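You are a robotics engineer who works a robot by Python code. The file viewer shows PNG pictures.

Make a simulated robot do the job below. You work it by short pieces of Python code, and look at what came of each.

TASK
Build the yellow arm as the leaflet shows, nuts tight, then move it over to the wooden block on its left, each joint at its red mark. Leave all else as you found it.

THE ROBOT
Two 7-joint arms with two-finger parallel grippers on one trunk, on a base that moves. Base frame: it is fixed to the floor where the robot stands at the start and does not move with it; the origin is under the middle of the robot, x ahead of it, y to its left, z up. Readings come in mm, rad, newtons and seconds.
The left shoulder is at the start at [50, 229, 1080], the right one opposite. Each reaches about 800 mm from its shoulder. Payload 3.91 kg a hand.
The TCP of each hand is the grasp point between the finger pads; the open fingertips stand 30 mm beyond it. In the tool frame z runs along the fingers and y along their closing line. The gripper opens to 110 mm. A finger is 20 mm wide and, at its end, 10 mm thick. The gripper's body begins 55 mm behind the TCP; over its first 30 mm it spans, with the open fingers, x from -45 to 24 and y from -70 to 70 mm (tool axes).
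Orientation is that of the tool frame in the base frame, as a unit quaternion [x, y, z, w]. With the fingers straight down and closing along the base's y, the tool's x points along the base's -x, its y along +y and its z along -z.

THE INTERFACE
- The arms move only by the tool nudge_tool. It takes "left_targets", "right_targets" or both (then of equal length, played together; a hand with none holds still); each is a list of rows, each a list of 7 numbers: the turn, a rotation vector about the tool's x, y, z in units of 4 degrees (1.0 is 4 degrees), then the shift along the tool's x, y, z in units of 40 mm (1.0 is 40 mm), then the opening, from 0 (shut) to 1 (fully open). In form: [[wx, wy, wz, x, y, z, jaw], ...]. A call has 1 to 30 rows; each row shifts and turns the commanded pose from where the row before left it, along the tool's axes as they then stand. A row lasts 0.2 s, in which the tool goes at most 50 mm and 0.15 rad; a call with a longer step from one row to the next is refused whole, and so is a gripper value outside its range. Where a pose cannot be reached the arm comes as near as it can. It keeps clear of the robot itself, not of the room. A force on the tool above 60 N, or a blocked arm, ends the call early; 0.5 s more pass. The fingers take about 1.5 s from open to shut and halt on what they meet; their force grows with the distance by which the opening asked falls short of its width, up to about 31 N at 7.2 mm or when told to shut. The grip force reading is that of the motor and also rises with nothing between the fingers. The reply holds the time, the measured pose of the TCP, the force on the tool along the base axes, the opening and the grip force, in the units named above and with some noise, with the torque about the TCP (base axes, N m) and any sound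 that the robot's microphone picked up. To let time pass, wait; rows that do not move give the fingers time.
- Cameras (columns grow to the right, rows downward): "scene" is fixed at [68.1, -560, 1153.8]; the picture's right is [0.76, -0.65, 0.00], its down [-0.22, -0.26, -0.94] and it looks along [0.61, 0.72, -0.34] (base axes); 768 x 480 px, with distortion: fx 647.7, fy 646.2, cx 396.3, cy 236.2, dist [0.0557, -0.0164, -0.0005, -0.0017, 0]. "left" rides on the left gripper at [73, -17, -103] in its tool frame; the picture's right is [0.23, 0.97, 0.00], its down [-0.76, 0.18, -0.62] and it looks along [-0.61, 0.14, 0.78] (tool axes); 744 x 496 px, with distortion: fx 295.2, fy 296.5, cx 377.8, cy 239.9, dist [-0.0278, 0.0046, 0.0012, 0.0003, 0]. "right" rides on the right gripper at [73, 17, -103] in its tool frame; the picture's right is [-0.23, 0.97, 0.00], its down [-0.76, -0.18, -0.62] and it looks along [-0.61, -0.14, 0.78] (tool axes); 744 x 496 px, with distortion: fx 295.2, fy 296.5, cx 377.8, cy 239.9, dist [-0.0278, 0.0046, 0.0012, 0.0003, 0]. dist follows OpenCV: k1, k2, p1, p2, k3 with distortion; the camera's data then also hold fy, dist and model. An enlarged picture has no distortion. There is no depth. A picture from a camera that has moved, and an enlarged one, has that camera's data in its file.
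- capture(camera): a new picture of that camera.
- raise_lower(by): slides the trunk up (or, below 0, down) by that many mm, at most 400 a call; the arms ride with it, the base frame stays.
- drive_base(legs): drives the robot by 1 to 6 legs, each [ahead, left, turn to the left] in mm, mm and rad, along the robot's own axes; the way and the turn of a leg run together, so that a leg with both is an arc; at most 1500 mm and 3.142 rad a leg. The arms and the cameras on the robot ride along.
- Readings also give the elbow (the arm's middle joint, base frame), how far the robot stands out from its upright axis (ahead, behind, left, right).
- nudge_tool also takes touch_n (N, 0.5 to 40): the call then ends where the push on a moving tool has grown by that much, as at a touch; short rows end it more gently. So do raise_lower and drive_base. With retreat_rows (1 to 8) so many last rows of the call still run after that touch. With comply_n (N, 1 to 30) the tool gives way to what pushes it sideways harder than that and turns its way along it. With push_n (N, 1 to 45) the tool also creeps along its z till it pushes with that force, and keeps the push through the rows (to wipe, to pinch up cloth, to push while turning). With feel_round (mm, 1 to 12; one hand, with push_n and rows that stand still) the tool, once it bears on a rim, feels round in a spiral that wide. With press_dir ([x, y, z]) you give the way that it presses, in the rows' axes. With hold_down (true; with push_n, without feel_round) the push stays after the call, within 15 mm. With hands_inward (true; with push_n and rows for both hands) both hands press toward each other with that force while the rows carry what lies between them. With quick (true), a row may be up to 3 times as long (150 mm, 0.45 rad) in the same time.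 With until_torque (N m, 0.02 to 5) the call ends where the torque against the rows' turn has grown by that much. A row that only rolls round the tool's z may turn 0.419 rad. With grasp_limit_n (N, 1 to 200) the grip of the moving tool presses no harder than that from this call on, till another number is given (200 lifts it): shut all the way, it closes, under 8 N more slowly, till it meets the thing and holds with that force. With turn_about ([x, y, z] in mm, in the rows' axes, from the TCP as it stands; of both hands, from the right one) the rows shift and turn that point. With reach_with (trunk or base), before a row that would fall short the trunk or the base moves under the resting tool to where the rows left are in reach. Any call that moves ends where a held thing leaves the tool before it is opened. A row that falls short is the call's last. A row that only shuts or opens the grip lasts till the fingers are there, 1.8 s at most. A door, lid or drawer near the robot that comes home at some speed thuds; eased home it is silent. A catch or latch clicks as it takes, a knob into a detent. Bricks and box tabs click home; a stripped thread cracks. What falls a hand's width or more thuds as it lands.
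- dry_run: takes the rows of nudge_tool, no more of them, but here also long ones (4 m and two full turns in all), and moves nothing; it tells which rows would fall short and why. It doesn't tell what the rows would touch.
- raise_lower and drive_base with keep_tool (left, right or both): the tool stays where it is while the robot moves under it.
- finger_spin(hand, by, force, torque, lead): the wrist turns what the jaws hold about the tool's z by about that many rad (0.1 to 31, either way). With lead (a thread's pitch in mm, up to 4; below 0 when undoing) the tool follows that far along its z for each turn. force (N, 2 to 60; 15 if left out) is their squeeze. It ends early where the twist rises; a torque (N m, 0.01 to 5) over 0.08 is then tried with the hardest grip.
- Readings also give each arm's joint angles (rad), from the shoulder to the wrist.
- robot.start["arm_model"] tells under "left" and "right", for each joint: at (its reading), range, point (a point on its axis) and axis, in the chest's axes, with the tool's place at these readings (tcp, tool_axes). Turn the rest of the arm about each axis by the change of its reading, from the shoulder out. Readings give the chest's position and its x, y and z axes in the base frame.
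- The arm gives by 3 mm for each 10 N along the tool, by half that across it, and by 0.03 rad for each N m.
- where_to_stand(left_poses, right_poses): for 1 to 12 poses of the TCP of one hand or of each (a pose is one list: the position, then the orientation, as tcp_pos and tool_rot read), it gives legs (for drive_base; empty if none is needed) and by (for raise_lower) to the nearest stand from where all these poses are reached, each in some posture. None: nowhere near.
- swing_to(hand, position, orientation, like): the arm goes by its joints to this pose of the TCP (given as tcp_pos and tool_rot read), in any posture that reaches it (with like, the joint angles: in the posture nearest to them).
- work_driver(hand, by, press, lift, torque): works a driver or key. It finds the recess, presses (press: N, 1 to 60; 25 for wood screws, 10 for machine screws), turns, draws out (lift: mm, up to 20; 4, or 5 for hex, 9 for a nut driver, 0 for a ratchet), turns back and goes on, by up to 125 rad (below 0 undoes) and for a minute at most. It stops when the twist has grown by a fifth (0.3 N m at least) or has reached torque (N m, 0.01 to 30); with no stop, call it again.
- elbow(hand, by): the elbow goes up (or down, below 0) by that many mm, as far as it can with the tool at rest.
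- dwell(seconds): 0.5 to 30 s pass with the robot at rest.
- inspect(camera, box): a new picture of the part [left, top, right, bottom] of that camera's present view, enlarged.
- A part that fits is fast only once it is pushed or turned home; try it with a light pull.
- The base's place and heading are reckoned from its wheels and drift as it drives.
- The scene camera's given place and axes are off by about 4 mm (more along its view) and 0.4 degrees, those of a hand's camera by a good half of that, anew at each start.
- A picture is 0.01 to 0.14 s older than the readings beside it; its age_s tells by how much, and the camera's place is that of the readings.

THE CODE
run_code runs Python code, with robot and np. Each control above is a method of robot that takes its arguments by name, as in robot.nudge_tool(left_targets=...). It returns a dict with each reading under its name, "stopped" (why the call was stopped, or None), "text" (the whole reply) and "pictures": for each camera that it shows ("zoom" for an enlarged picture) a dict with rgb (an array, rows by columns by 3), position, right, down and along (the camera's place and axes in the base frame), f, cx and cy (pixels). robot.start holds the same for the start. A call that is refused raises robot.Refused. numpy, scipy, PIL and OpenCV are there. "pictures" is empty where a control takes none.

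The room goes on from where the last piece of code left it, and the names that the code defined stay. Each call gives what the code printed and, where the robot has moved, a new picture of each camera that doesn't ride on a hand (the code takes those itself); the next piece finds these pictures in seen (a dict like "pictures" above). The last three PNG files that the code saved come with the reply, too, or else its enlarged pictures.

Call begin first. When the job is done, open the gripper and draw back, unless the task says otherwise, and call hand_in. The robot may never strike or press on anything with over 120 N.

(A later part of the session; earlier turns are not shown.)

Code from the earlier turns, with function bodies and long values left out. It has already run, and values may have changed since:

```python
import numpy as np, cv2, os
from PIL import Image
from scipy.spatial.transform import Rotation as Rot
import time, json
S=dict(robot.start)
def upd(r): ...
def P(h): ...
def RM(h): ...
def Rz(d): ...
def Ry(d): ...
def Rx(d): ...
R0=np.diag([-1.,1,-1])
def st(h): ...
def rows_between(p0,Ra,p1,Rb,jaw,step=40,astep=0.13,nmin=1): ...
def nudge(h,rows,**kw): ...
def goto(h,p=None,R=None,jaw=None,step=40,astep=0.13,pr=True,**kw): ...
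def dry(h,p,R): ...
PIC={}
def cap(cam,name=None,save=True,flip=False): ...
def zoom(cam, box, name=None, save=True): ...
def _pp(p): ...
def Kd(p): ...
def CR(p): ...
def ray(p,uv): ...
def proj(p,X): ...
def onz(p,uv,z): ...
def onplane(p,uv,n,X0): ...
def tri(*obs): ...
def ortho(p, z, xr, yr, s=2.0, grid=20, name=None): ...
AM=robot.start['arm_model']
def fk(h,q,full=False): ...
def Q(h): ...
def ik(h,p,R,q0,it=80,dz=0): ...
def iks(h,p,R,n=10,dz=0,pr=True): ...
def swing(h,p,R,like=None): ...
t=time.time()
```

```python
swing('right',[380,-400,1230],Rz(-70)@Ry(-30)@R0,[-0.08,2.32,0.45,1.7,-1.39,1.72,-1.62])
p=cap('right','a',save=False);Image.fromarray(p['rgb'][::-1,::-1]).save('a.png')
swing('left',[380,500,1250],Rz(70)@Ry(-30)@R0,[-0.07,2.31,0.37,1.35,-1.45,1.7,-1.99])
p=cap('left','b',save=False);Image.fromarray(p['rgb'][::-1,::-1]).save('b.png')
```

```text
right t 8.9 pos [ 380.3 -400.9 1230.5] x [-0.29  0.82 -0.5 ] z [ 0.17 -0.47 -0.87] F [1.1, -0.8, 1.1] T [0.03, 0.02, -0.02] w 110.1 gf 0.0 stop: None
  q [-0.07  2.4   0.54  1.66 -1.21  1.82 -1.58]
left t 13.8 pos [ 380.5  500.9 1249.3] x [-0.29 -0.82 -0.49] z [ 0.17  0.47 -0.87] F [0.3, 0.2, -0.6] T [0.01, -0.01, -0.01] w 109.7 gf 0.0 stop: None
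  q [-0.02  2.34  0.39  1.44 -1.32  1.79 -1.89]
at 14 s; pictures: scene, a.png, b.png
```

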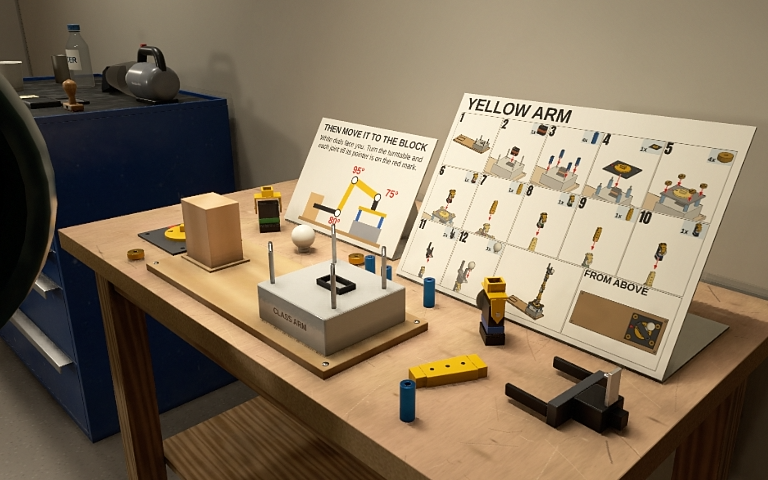

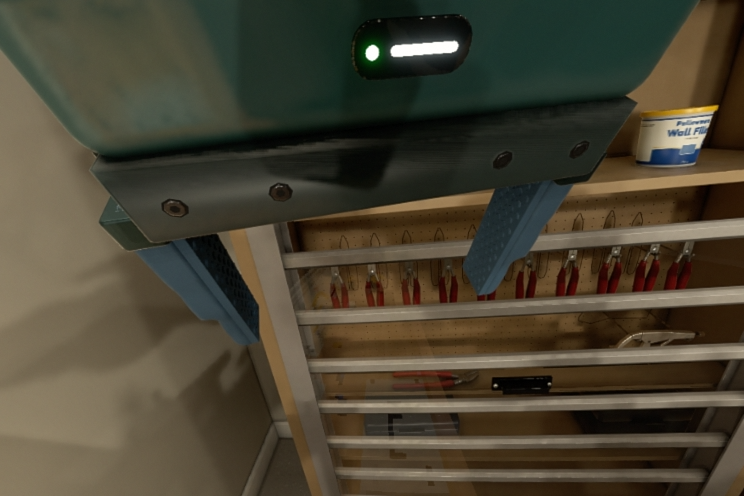

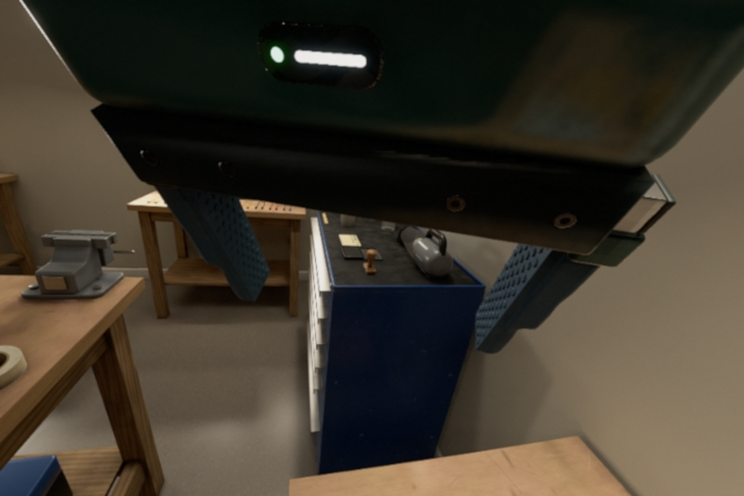

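```python
def capf(cam,name):
    p=cap(cam,name,save=False);Image.fromarray(p['rgb'][::-1,::-1]).save(name+'.png');return p
def zoomf(cam,box,name):
    # box given in flipped picture coordinates
    b=[743-box[2],495-box[3],743-box[0],495-box[1]]
    p=zoom(cam,b,name,save=False);Image.fromarray(p['rgb'][::-1,::-1]).save(name+'.png');return p
goto('left',[330,520,1300],Rz(100)@Ry(-42)@R0)
capf('left','a')
goto('left',[250,520,1300],Rz(150)@Ry(-40)@R0)
capf('left','b')
print(Q('left'))
```

```text
left t 15.2 pos [ 329.9  518.  1302.4] x [ 0.13 -0.73 -0.67] z [-0.11  0.66 -0.74] F [-0.3, 0.0, -0.3] T [-0.01, 0.01, -0.01] w 109.7 gf 0.0 stop: None
left t 15.8 pos [ 315.1  520.7 1299.6] x [ 0.24 -0.7  -0.67] z [-0.2   0.64 -0.74] F [0.2, -0.4, -0.6] T [0.0, 0.01, 0.02] w 109.7 gf 0.0 stop: None
[-0.01  2.56  0.19  1.34 -1.37  2.01 -1.5 ]
at 16 s; pictures: scene, a.png, b.png
```

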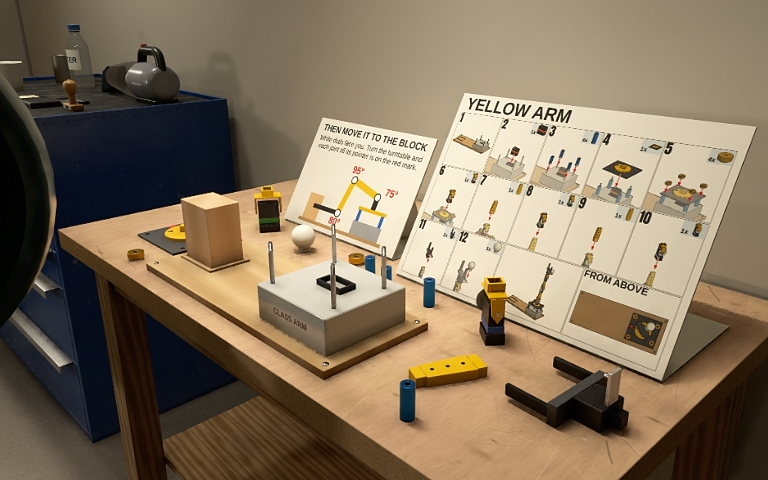

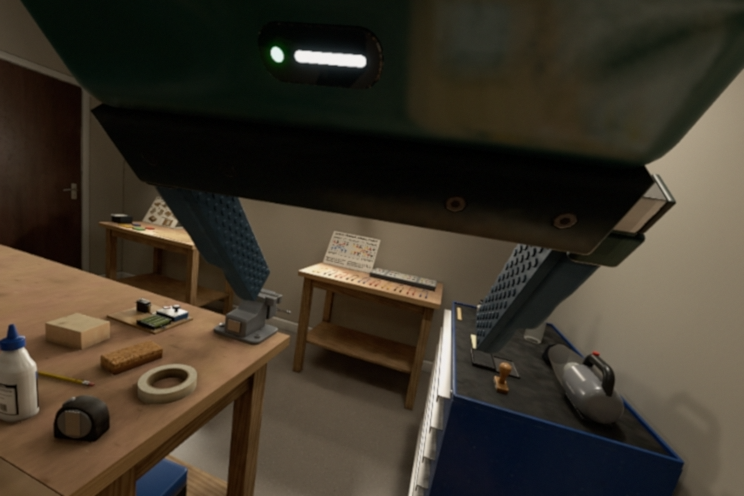

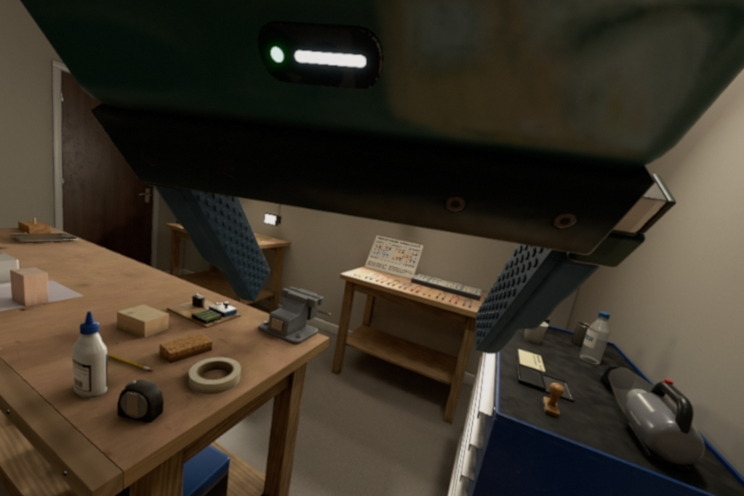

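```python
zoomf('left',[325,225,495,338],'a')
zoomf('left',[0,215,200,348],'b')
goto('left',[330,520,1300],Rz(95)@Ry(-42)@R0)
zoomf('left',[50,175,200,275],'c')
```

```text
left t 16.6 pos [ 330.1  521.  1299.7] x [ 0.07 -0.74 -0.67] z [-0.06  0.67 -0.74] F [-0.4, 0.0, -0.5] T [0.0, -0.01, -0.03] w 109.7 gf 0.1 stop: None
at 17 s; pictures: scene, a.png, b.png, c.png
```

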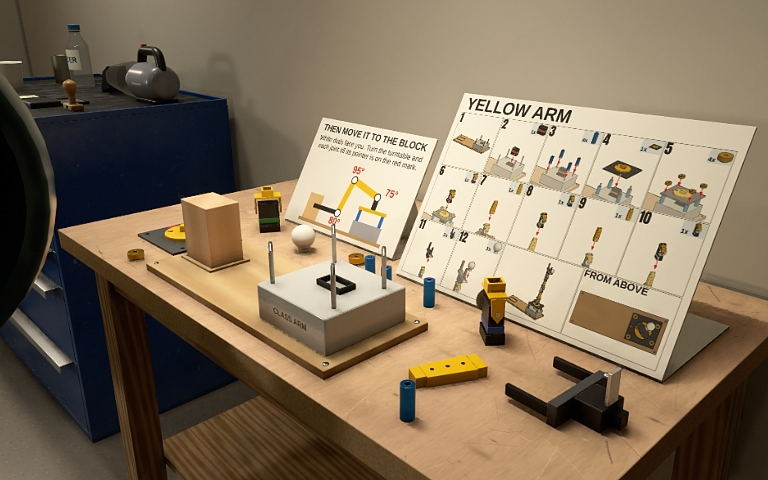

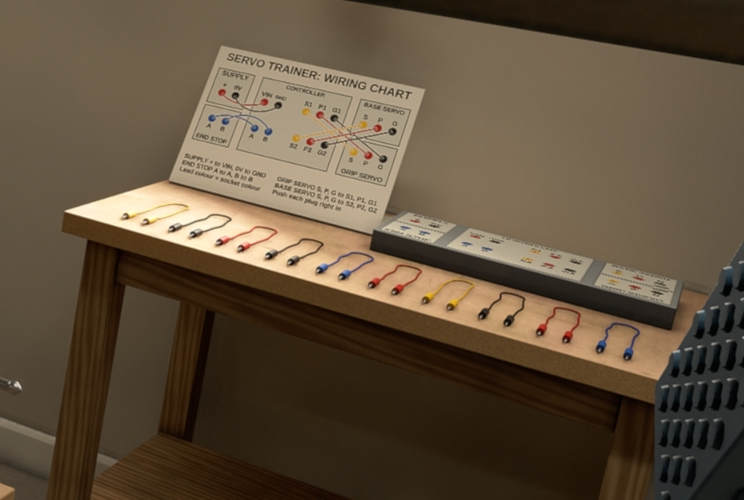

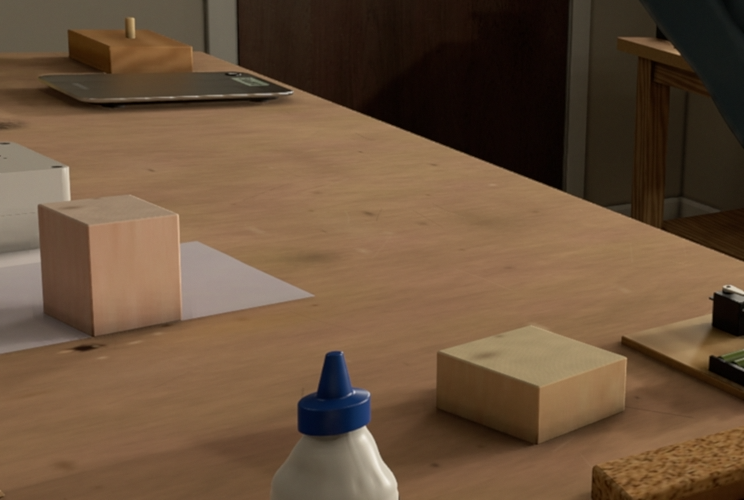

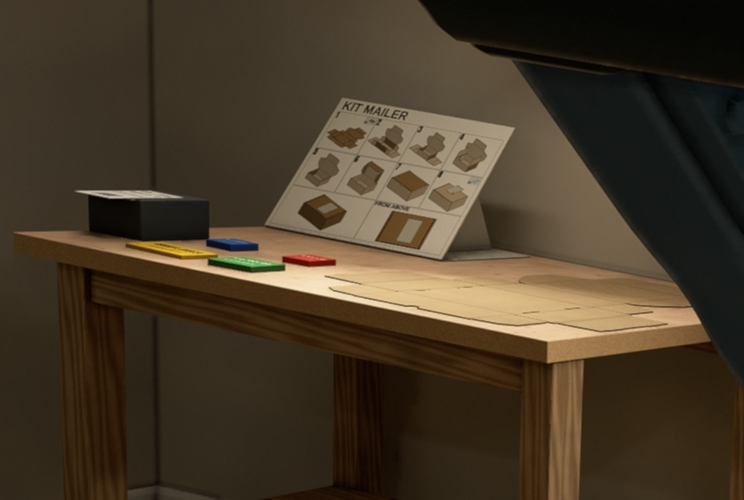

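```python
iks('left',[50,550,1300],Rz(160)@Ry(-38)@R0,n=14)
print()
iks('left',[-50,480,1300],Rz(200)@Ry(-38)@R0,n=14)
print()
iks('left',[700,560,1150],Rz(-30)@Ry(-30)@R0,n=8)
print()
iks('left',[780,300,1200],Ry(-40)@R0,n=8)
```

```text
[ 2.06  0.38  0.53  1.49 -2.41 -1.73  0.31] margin 0.27 elbow [ 293.08  353.4  1230.24]
   [ 2.38  0.04  0.99  1.49  0.24  1.51 -2.42] margin 0.45 elbow [ 255.24  260.1  1312.23]

   [ 2.39  0.27  0.7   1.52  0.12  1.67 -2.18] margin 0.34 elbow [ 239.92  325.65 1307.35]
   [ 2.13  0.72  0.27  1.52 -2.57 -1.84  0.47] margin 0.16 elbow [ 235.25  437.07 1219.92]

   none

   none
at 17 s; pictures: none, as the robot has not moved
```

```python
try:
    swing('left',[50,550,1300],Rz(160)@Ry(-38)@R0,[2.38,0.04,0.99,1.49,0.24,1.51,-2.42])
    capf('left','a')
    goto('left',[-50,480,1300],Rz(205)@Ry(-38)@R0)
    capf('left','b')
except robot.Refused as e: print(e)
```

```text
it found no way there; nothing moved
at 17 s; pictures: scene
```

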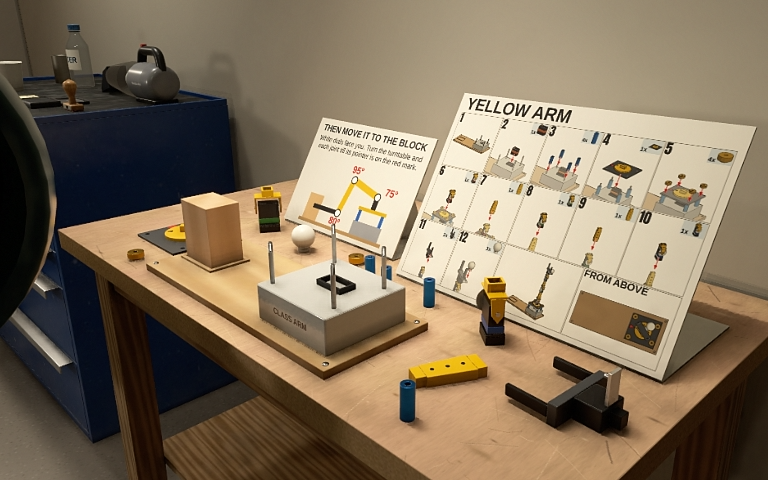

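```python
print(Q('left'))
for p,R in [([-100,600,1250],Rz(-30)@Ry(85)@R0),([0,650,1300],Rz(60)@Rx(0)@Ry(0)@R0),([0,650,1250],Rz(140)@Ry(-35)@R0),([0,650,1250],Rz(170)@Ry(-35)@R0),([0,650,1200],Rz(-20)@Ry(70)@R0)]:
    print(p);iks('left',p,R,n=8)
```

```text
[ 0.03  2.52  0.23  1.4  -1.41  1.92 -1.66]
[-100, 600, 1250]
   [ 2.07  0.27  0.99  2.12 -2.56 -0.17 -2.78] margin 0.22 elbow [ 303.8   327.26 1231.77]
[0, 650, 1300]
   none
[0, 650, 1250]
   [ 2.63  0.19  1.14  1.47  0.26  1.17 -2.64] margin 0.34 elbow [ 191.19  305.37 1346.99]
   [ 2.17  0.54  0.66  1.47 -2.13 -1.51  0.03] margin 0.49 elbow [ 256.94  399.01 1239.52]
[0, 650, 1250]
   [ 2.15  0.67  0.63  1.24 -2.29 -1.71  0.58] margin 0.29 elbow [ 238.87  431.59 1223.08]
   [ 2.46  0.42  1.    1.24  0.34  1.5  -2.26] margin 0.51 elbow [ 217.06  371.21 1301.39]
[0, 650, 1200]
   [ 1.63  0.46  0.98  1.76 -2.31 -1.02 -2.63] margin 0.37 elbow [ 319.59  382.92 1106.84]
   [ 1.09  0.82  0.82  1.76 -1.76 -1.53 -2.89] margin 0.11 elbow [236.14 465.35 999.35]
at 17 s; pictures: none, as the robot has not moved
```

```python
def tryswing(h,p,R,likes=[None]):
    for l in likes:
        try:
            swing(h,p,R,l);return True
        except robot.Refused as e: print('refused',e)
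    return False
ok=tryswing('left',[0,600,1280],Rz(165)@Ry(-35)@R0,[None,[2.15,0.67,0.63,1.24,-2.29,-1.71,0.58],[2.46,0.42,1.,1.24,0.34,1.5,-2.26]])
if ok:
    capf('left','a')
    goto('left',[-60,500,1280],Rz(210)@Ry(-35)@R0)
    capf('left','b')
```

```text
refused it found no way there; nothing moved
refused it found no way there; nothing moved
refused it found no way there; nothing moved
at 17 s; pictures: scene
```

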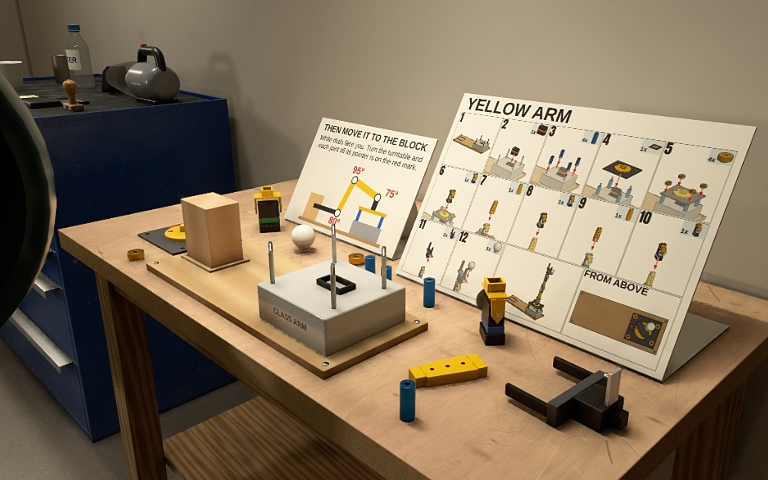

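```python
QL0=[1.665,0.606,-1.405,1.703,-1.463,1.777,-2.025]
tryswing('left',[450,400,1150],R0,[QL0,None])
ok=tryswing('left',[0,600,1280],Rz(165)@Ry(-35)@R0,[None,[2.15,0.67,0.63,1.24,-2.29,-1.71,0.58],[2.46,0.42,1.,1.24,0.34,1.5,-2.26]])
if not ok:
    ok=tryswing('left',[0,620,1220],Rz(-20)@Ry(75)@R0,[None])
if ok:
    capf('left','a')
```

```text
refused it found no way there; nothing moved
left t 18.7 pos [ 449.5  399.9 1148.9] x [-1.  0. -0.] z [ 0.  0. -1.] F [0.2, -0.1, -0.2] T [-0.02, 0.02, 0.02] w 109.7 gf 0.0 stop: None
  q [-0.46  2.32  0.64  1.32 -0.94  1.76 -2.92]
refused it found no way there; nothing moved
refused it found no way there; nothing moved
refused it found no way there; nothing moved
refused it found no way there; nothing moved
at 19 s; pictures: scene
```

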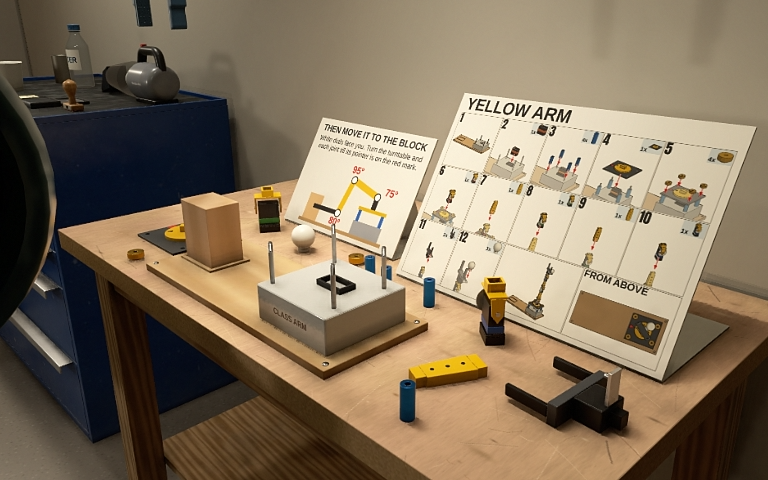

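```python
for p,R in [([100,700,1200],Rz(150)@Ry(-20)@R0),([150,680,1200],Rz(170)@Ry(-20)@R0),([50,760,1200],Rz(140)@Ry(-35)@R0),([0,760,1200],Rz(170)@Ry(-30)@R0)]:
    print(p);print(ik('left',p,R,Q('left')));dry('left',p,R)
```

```text
[100, 700, 1200]
(array([ 0.4 ,  2.43, -0.7 ,  1.11, -1.17,  1.86, -1.47]), np.float64(4.62092542754536e-13), np.float64(0.13184586178719115))
every row is in reach
[150, 680, 1200]
(array([ 0.15,  2.44, -0.66,  1.  , -0.97,  1.92, -1.12]), np.float64(3.7001276826394136e-13), np.float64(0.08643192802078326))
every row is in reach
[50, 760, 1200]
(array([ 0.46,  2.39, -0.78,  1.09, -1.49,  1.72, -1.72]), np.float64(1.594227797348736e-13), np.float64(0.174839135479663))
every row is in reach
[0, 760, 1200]
(array([ 0.09,  2.38, -1.22,  0.68, -0.86,  1.74, -1.63]), np.float64(2.965453061594828e-13), np.float64(0.1829526589489796))
every row is in reach
at 19 s; pictures: scene
```

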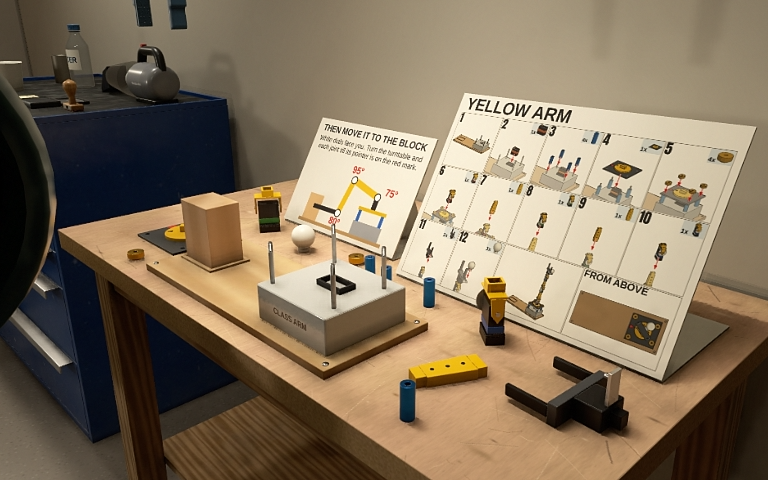

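```python
goto('left',[0,760,1230],Rz(170)@Ry(-30)@R0)
capf('left','a')
goto('left',[-50,720,1230],Rz(215)@Ry(-25)@R0)
capf('left','b')
print(Q('left'))
```

```text
left t 23.7 pos [  -0.4  760.1 1231.2] x [ 0.85 -0.15 -0.5 ] z [-0.49  0.08 -0.87] F [0.8, 0.2, 0.0] T [-0.01, 0.0, 0.04] w 109.7 gf 0.1 stop: None
left t 25.0 pos [  -8.5  751.4 1231.9] x [ 0.88  0.   -0.48] z [-0.48  0.01 -0.88] F [-0.1, -1.0, -0.8] T [-0.01, -0.04, -0.04] w 109.7 gf 0.1 stop: None
[-0.04  2.2  -1.16  0.17 -0.89  2.01 -1.73]
at 25 s; pictures: scene, a.png, b.png
```

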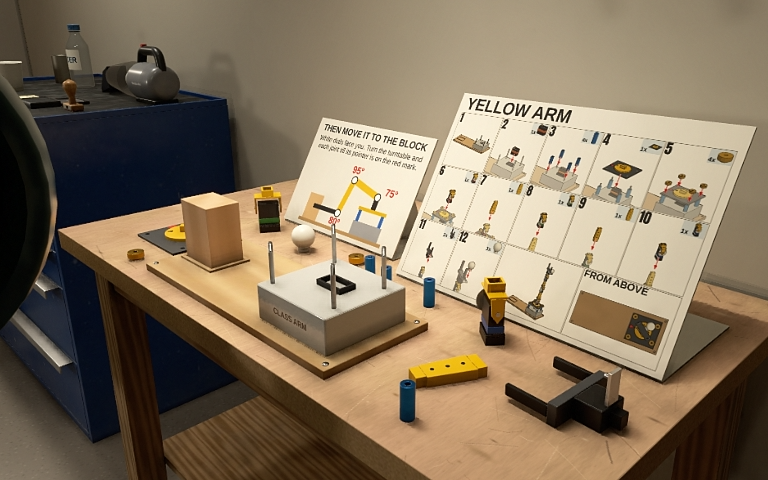

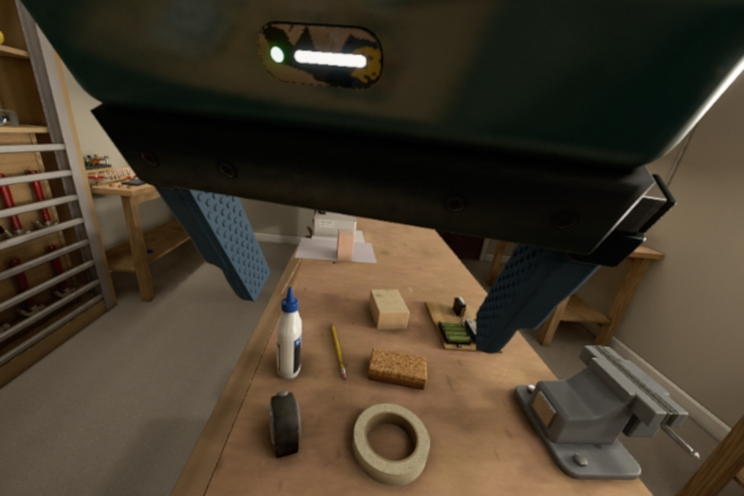

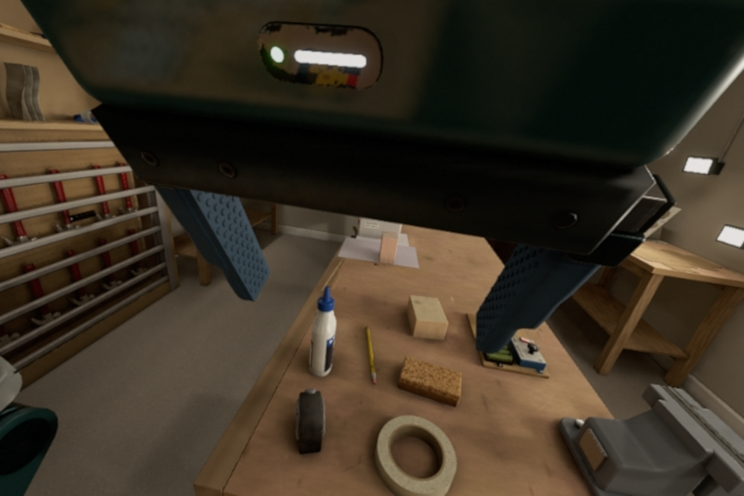

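```python
goto('left',[0,760,1230],Rz(165)@Ry(-30)@R0)
capf('left','a')
zoomf('left',[30,120,180,220],'b')
goto('left',[50,760,1250],Rz(160)@Ry(-40)@R0)
zoomf('left',[190,200,400,340],'c')
```

```text
left t 26.0 pos [  -2.1  760.1 1230.6] x [ 0.84 -0.22 -0.5 ] z [-0.48  0.13 -0.87] F [0.6, 0.2, -0.8] T [-0.02, 0.0, -0.01] w 109.7 gf 0.1 stop: None
left t 26.9 pos [  50.5  759.  1248.5] x [ 0.72 -0.27 -0.65] z [-0.61  0.22 -0.76] F [1.2, -0.2, -0.5] T [0.02, -0.01, 0.01] w 109.7 gf 0.1 stop: None
at 27 s; pictures: scene, a.png, b.png, c.png
```

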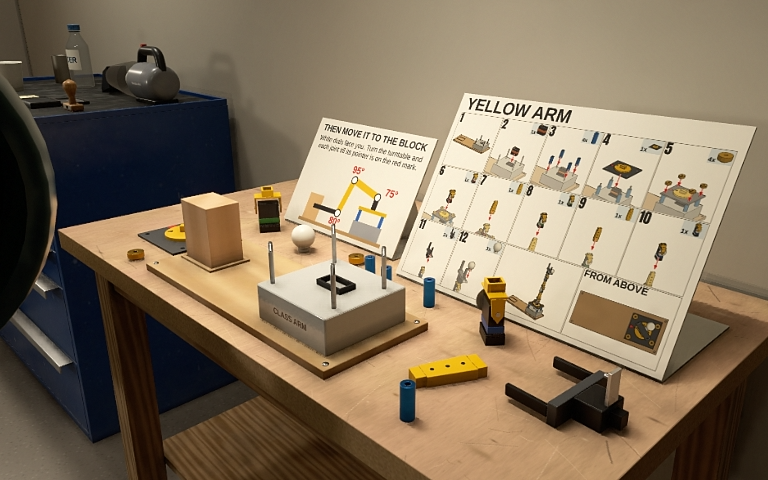

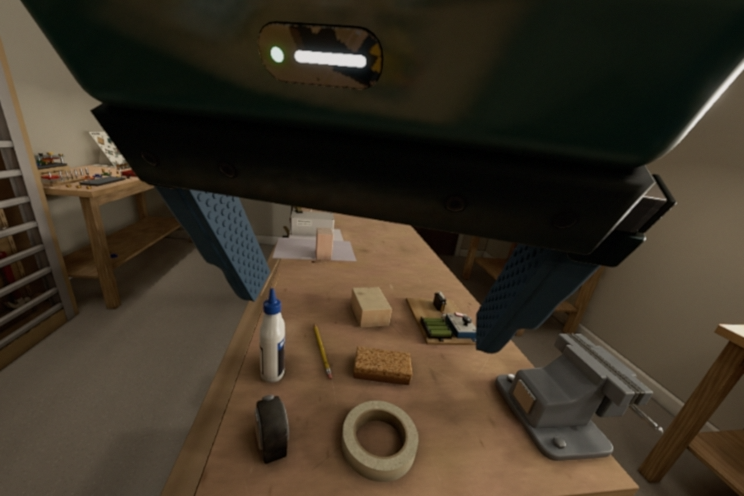

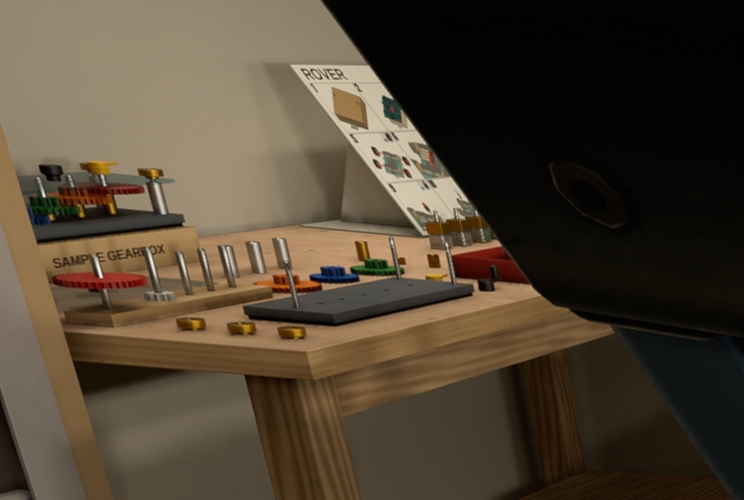

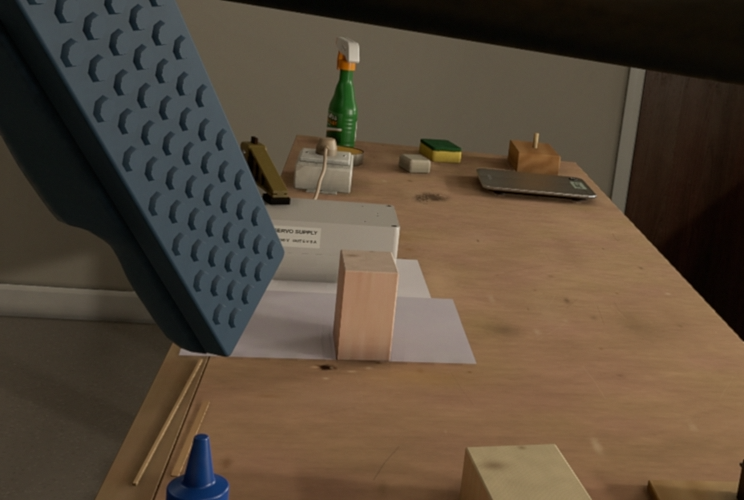

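```python
goto('left',[300,640,1200],Rz(80)@Ry(-15)@R0)
goto('left',[560,560,1130],Rz(5)@Ry(-20)@R0)
print(Q('left'))
capf('left','a')
goto('right',[400,-300,1150],R0)
print(Q('right'))
for p,R in [([650,560,1050],Rz(-30)@Ry(-30)@R0),([700,500,1050],Rz(-30)@Ry(-40)@R0),([650,600,950],Rz(-30)@Ry(-50)@R0)]:
    print(p);print(ik('left',p,R,Q('left')));dry('left',p,R)
```

```text
left t 29.6 pos [ 299.6  640.  1201. ] x [-0.17 -0.95 -0.26] z [ 0.05  0.26 -0.96] F [0.7, 0.6, 0.3] T [0.0, 0.0, 0.01] w 109.7 gf 0.1 stop: None
left t 32.3 pos [ 509.4  576.1 1143.8] x [-0.89 -0.32 -0.33] z [ 0.31  0.1  -0.94] F [-0.8, 0.4, -0.9] T [-0.02, 0.03, -0.02] w 109.7 gf 0.1 stop: None
[-0.73  2.17  0.94  0.85 -1.34  1.6  -3.02]
right t 35.0 pos [ 401.  -300.1 1149.9] x [-1. -0.  0.] z [ 0. -0. -1.] F [-0.1, -0.6, -1.5] T [0.01, 0.0, 0.01] w 110.1 gf 0.1 stop: None
[-0.39  2.32  0.79  1.65 -0.86  1.74 -2.57]
[650, 560, 1050]
(array([-1.15,  2.48,  1.42,  0.14, -1.03,  1.58, -3.  ]), np.float64(442.92470288653396), np.float64(0.0))
left hand would fall short: row 1, 2, 3 (row 1: joint 7 at its end (1 is at the shoulder); short by 55.0 mm and 0.279 rad; no clear posture reaches the last pose from here; it does with the base 71.0 mm ahead and 71.0 to the left; it does with the tool turned by [0.087, -0.489, 0.192] rad about the base axes; with reach_with the robot looks for a place from which the rows are in reach)
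[700, 500, 1050]
(array([-1.15,  2.37,  1.53,  0.43, -0.96,  1.38, -3.  ]), np.float64(433.3469774272921), np.float64(0.0))
left hand would fall short: row 1, 2, 3 (row 1: joint 7 at its end (1 is at the shoulder); short by 72.0 mm and 0.297 rad; no clear posture reaches the last pose from here; it does with the base 100.0 mm ahead and 0.0 to the left; it does with the tool turned by [0.07, -0.471, 0.244] rad about the base axes; with reach_with the robot looks for a place from which the rows are in reach)
[650, 600, 950]
(array([-1.15,  2.28,  1.55,  0.22, -0.71,  1.54, -3.  ]), np.float64(625.2114443353707), np.float64(0.0))
left hand would fall short: row 1, 2, 3 (row 1: joint 7 at its end (1 is at the shoulder); short by 77.0 mm and 0.332 rad; no clear posture reaches the last pose from here; it does with the base 71.0 mm ahead and 71.0 to the left; it does with the tool turned by [0.297, -0.175, 0.401] rad about the base axes; with reach_with the robot looks for a place from which the rows are in reach)
at 35 s; pictures: scene, a.png
```

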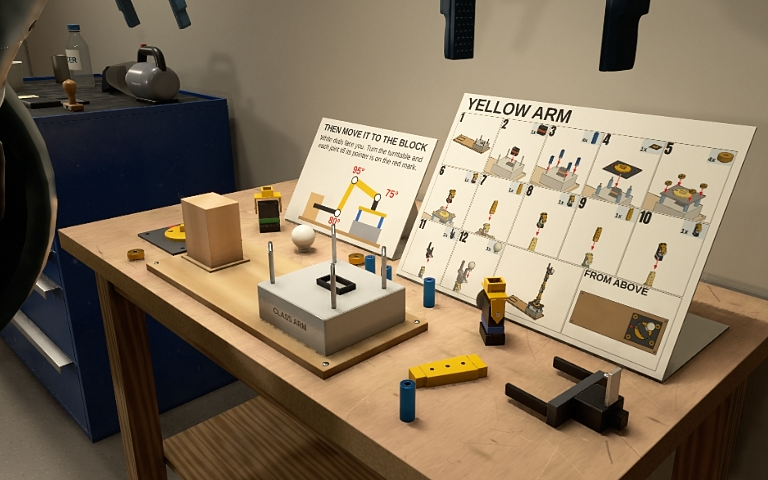

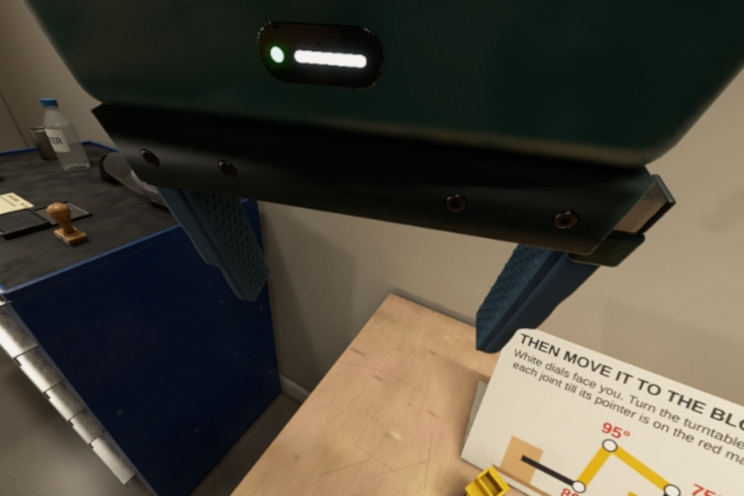

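```python
goto('left',[480,400,1150],Rz(90)@R0)
upd(robot.raise_lower(by=150));st('left')
R=Ry(-42)@Rz(180)@R0
print(ik('left',[765,230,1200],R,Q('left')))
goto('left',[560,300,1250],Rz(175)@R0)
dry('left',[765,230,1200],R)
goto('left',[765,230,1200],R)
cap('left','a')
```

```text
left t 37.6 pos [ 481.4  402.3 1149.6] x [ 0.01 -1.   -0.  ] z [-0. -0. -1.] F [-1.0, 0.4, -0.2] T [0.02, -0.01, 0.02] w 109.7 gf 0.0 stop: None
left t 39.7 pos [ 480.9  400.9 1297.6] x [ 0. -1. -0.] z [-0.  0. -1.] F [-0.7, 0.2, -0.2] T [-0.01, 0.01, 0.01] w 109.7 gf 0.0 stop: None
(array([-1.15,  2.57,  1.11,  0.77, -1.4 ,  0.89,  0.46]), np.float64(227.85825456646543), np.float64(0.0))
left t 42.5 pos [ 560.   300.4 1250.8] x [ 1.   -0.08 -0.  ] z [-0.  0. -1.] F [-0.1, -0.2, 0.0] T [-0.03, 0.0, -0.01] w 109.7 gf 0.1 stop: None
left hand would fall short: row 1, 2, 3 (row 1: joint 1, 2 at its end (1 is at the shoulder); short by 39.0 mm and 0.122 rad; another posture of the arm reaches the last pose; with reach_with the robot looks for a place from which the rows are in reach)
left t 43.3 pos [ 590.9  289.3 1243.6] x [ 0.99 -0.07  0.12] z [ 0.12 -0.01 -0.99] F [-0.2, -0.9, 0.6] T [-0.01, -0.01, -0.02] w 109.7 gf 0.1 stop: None
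at 43 s; pictures: scene, a.png
```

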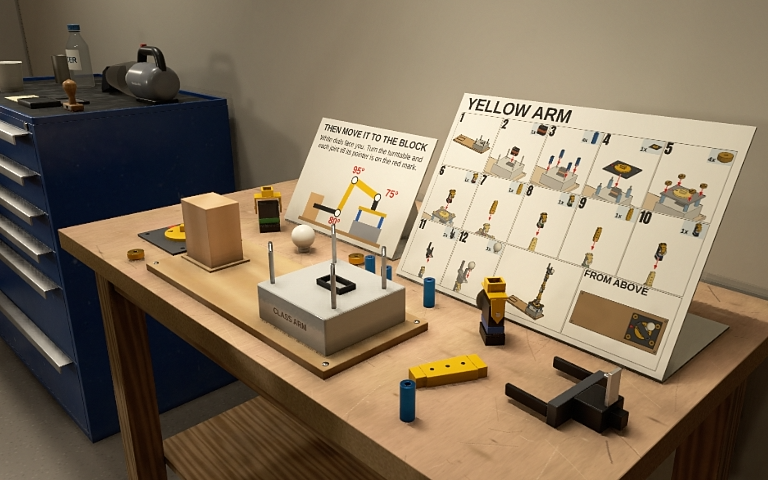

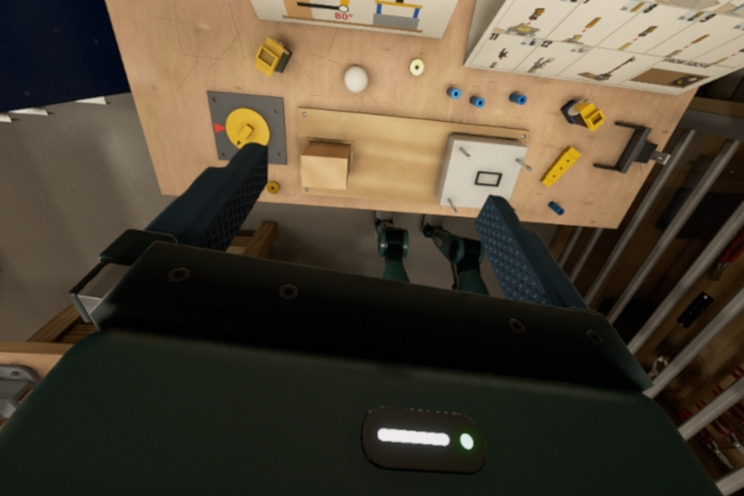

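```python
R=Ry(-42)@Rz(180)@R0
o=iks('left',[765,230,1200],R,n=10)
ok=tryswing('left',[765,230,1200],R,[None]+[x[0] for x in o])
if ok: cap('left','a')
```

```text
[ 1.8   0.26 -1.76  0.54 -1.57  1.    0.32] margin 0.51 elbow [ 346.58  291.4  1297.75]
   [ 1.57  0.2  -0.82  0.54  0.74 -1.22 -2.93] margin 0.08 elbow [ 356.42  276.13 1245.48]
   [ 1.67  0.25 -1.23  0.54 -2.04  1.13  0.29] margin 0.51 elbow [ 352.43  288.9  1266.6 ]
left t 50.2 pos [ 764.9  230.  1200. ] x [0.74 0.   0.67] z [ 0.67  0.   -0.74] F [-0.1, 0.0, 0.3] T [-0.01, -0.02, 0.03] w 109.7 gf 0.1 stop: None
  q [ 1.64  0.24 -1.09  0.54 -2.17  1.17  0.27]
at 50 s; pictures: scene, a.png
```

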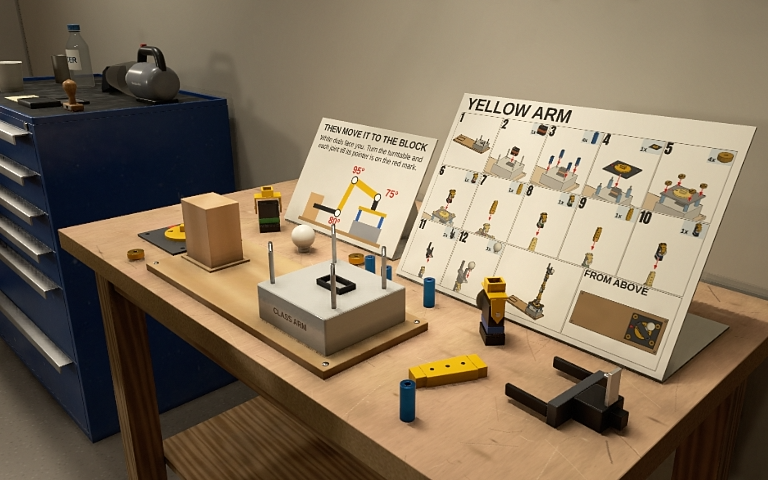

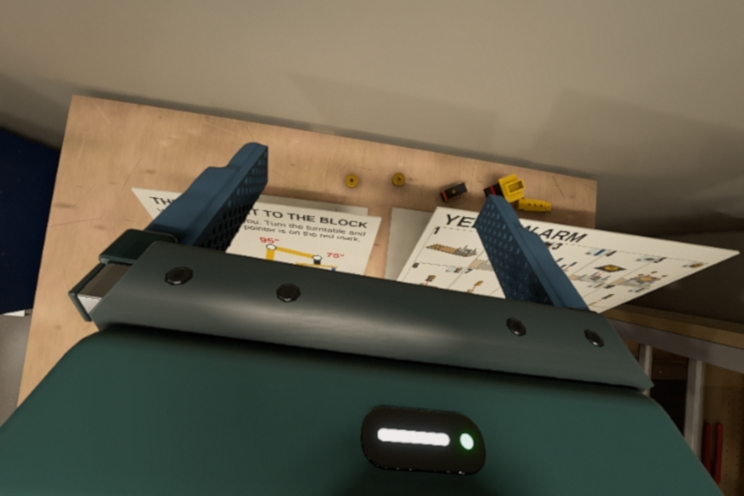

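```python
cap('left','bk1',save=False)
zoom('left',[325,140,565,240],'a')
goto('left',[760,40,1220],R)
cap('left','bk2')
PIC['bk1z']=PIC['a']
ortho('bk2',760,(750,1050),(-350,350),1.6,50,'c');
```

```text
left t 51.5 pos [ 759.    88.2 1211.2] x [0.74 0.   0.67] z [ 0.67  0.   -0.74] F [0.8, 0.4, 0.4] T [-0.01, -0.01, 0.01] w 109.7 gf 0.0 stop: None
at 52 s; pictures: scene, a.png, bk2.png, c.png
```

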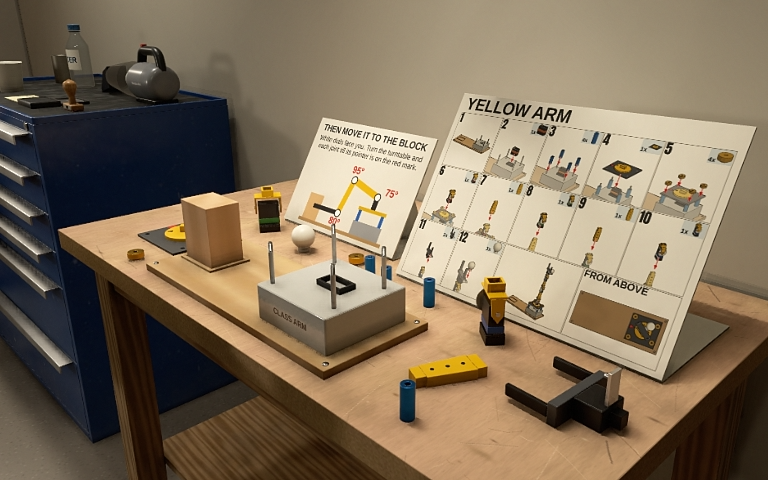

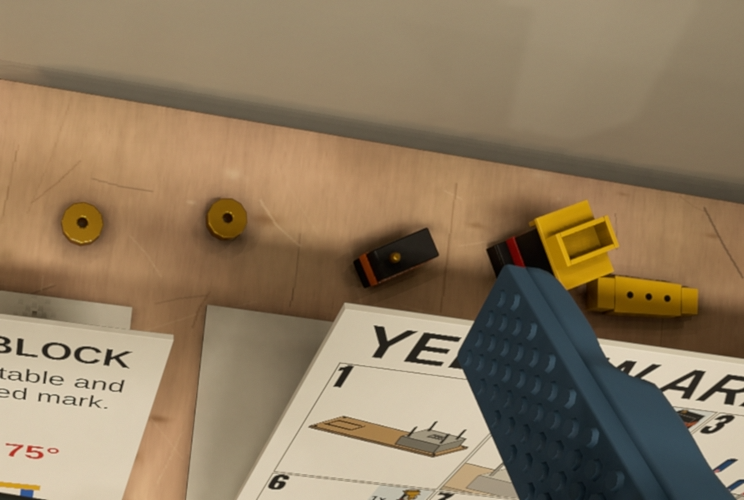

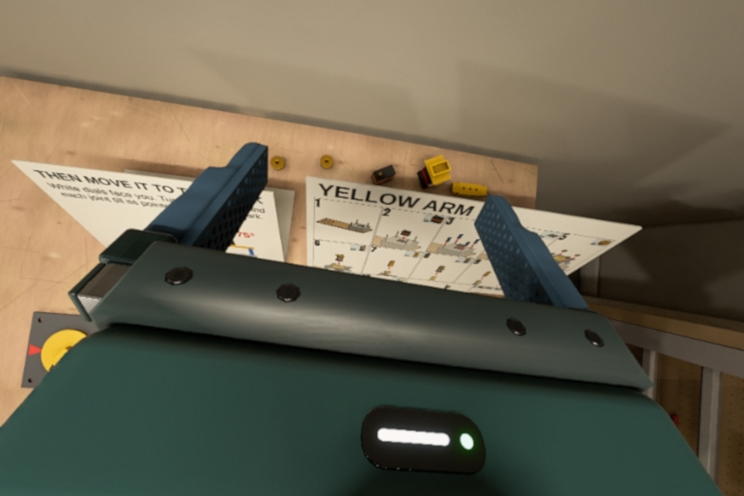

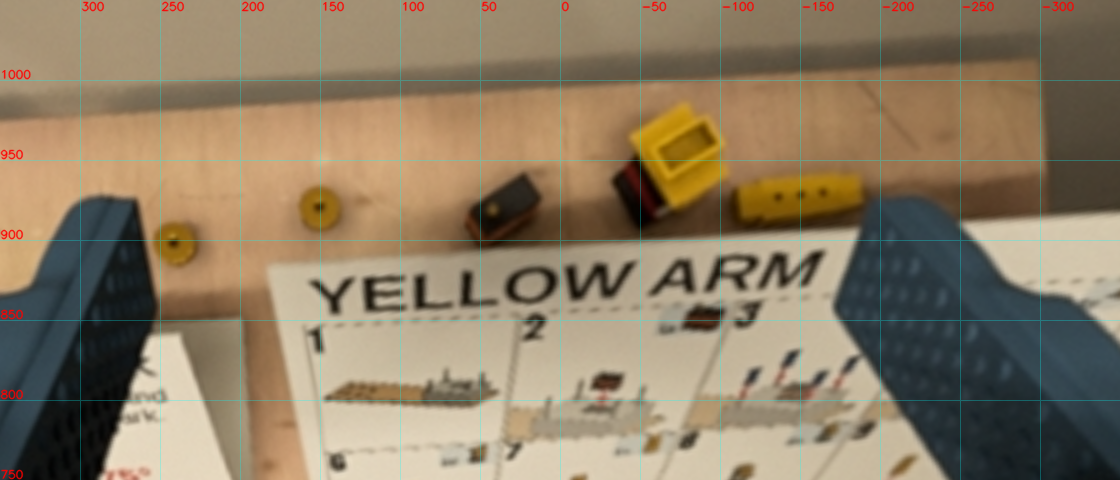

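```python
print(S['stands out'],Q('left'))
goto('left',[560,150,1200],Ry(10)@Rz(180)@R0)
cap('left','a')
goto('left',[450,150,1150],Ry(35)@Rz(180)@R0)
cap('left','b')
print(Q('left'))
```

```text
[786.0, 295.0, 295.0, 521.0] [ 1.75 -0.15 -1.17  0.19 -2.16  1.12  0.36]
left t 53.7 pos [ 561.3  151.2 1205.8] x [ 0.98 -0.01 -0.18] z [-0.18  0.   -0.98] F [0.5, 0.5, -0.2] T [-0.01, 0.0, 0.0] w 109.7 gf 0.1 stop: None
left t 55.0 pos [ 447.2  148.  1148.1] x [ 0.82  0.01 -0.57] z [-0.57 -0.   -0.82] F [-0.8, -0.2, 0.8] T [0.01, 0.0, 0.0] w 109.7 gf 0.0 stop: None
[ 1.84  0.45 -1.78  1.26 -0.86  1.98  0.88]
at 55 s; pictures: scene, a.png, b.png
```

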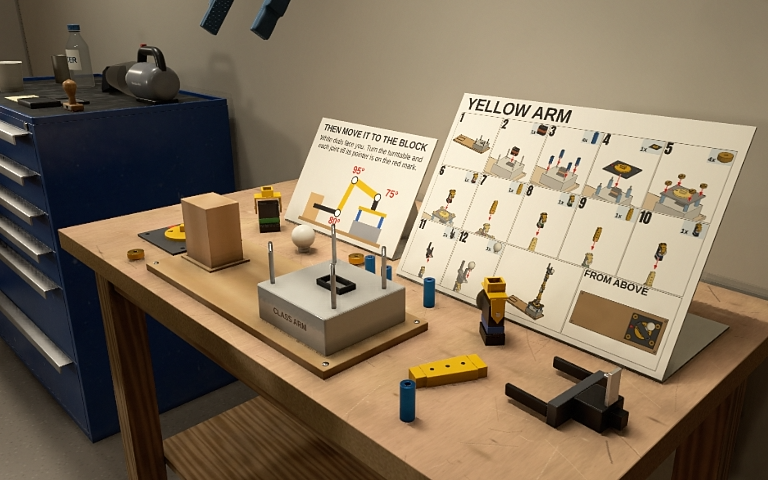

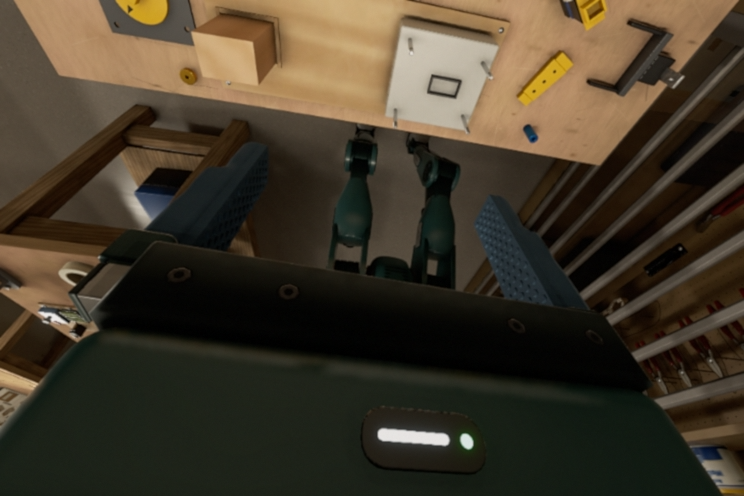

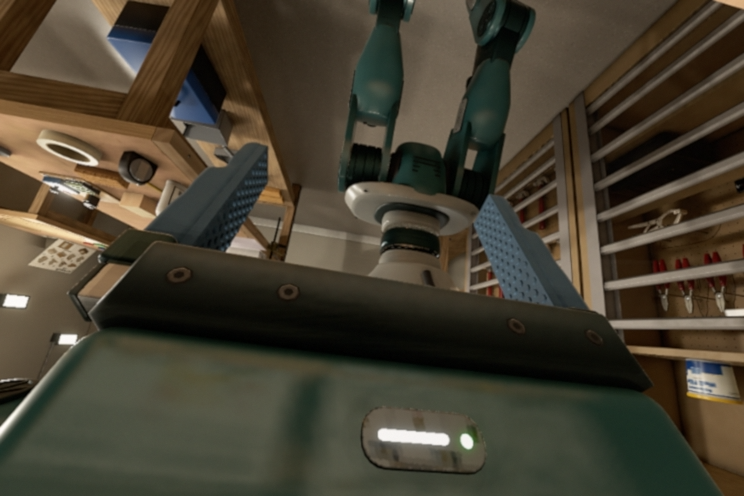

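```python
PIC['me1']=PIC['a'];PIC['me2']=PIC['b']
goto('left',[290,200,1100],Ry(-15)@Rz(180)@R0)
cap('left','me3')
print(Q('left'),S['stands out'])
goto('left',[290,280,1000],Rz(-20)@Ry(-20)@Rz(180)@R0)
cap('left','me4')
print(Q('left'),S['stands out'])
```

```text
left t 56.9 pos [ 304.6  198.2 1104. ] x [0.98 0.   0.19] z [ 0.19 -0.   -0.98] F [0.1, 0.0, 0.4] T [0.03, 0.0, 0.0] w 109.7 gf 0.0 stop: None
[ 2.13  1.06 -1.87  2.51 -1.45  1.44  1.41] [448.0, 295.0, 552.0, 522.0]
left t 57.3 pos [ 306.1  198.3 1100.7] x [ 0.98 -0.01  0.19] z [ 0.19 -0.01 -0.98] F [0.4, -0.1, -0.2] T [0.01, 0.01, 0.02] w 109.7 gf 0.0 stop: None
[ 2.12  1.07 -1.87  2.51 -1.46  1.44  1.4 ] [448.0, 295.0, 554.0, 522.0]
at 57 s; pictures: scene, me3.png, me4.png
```

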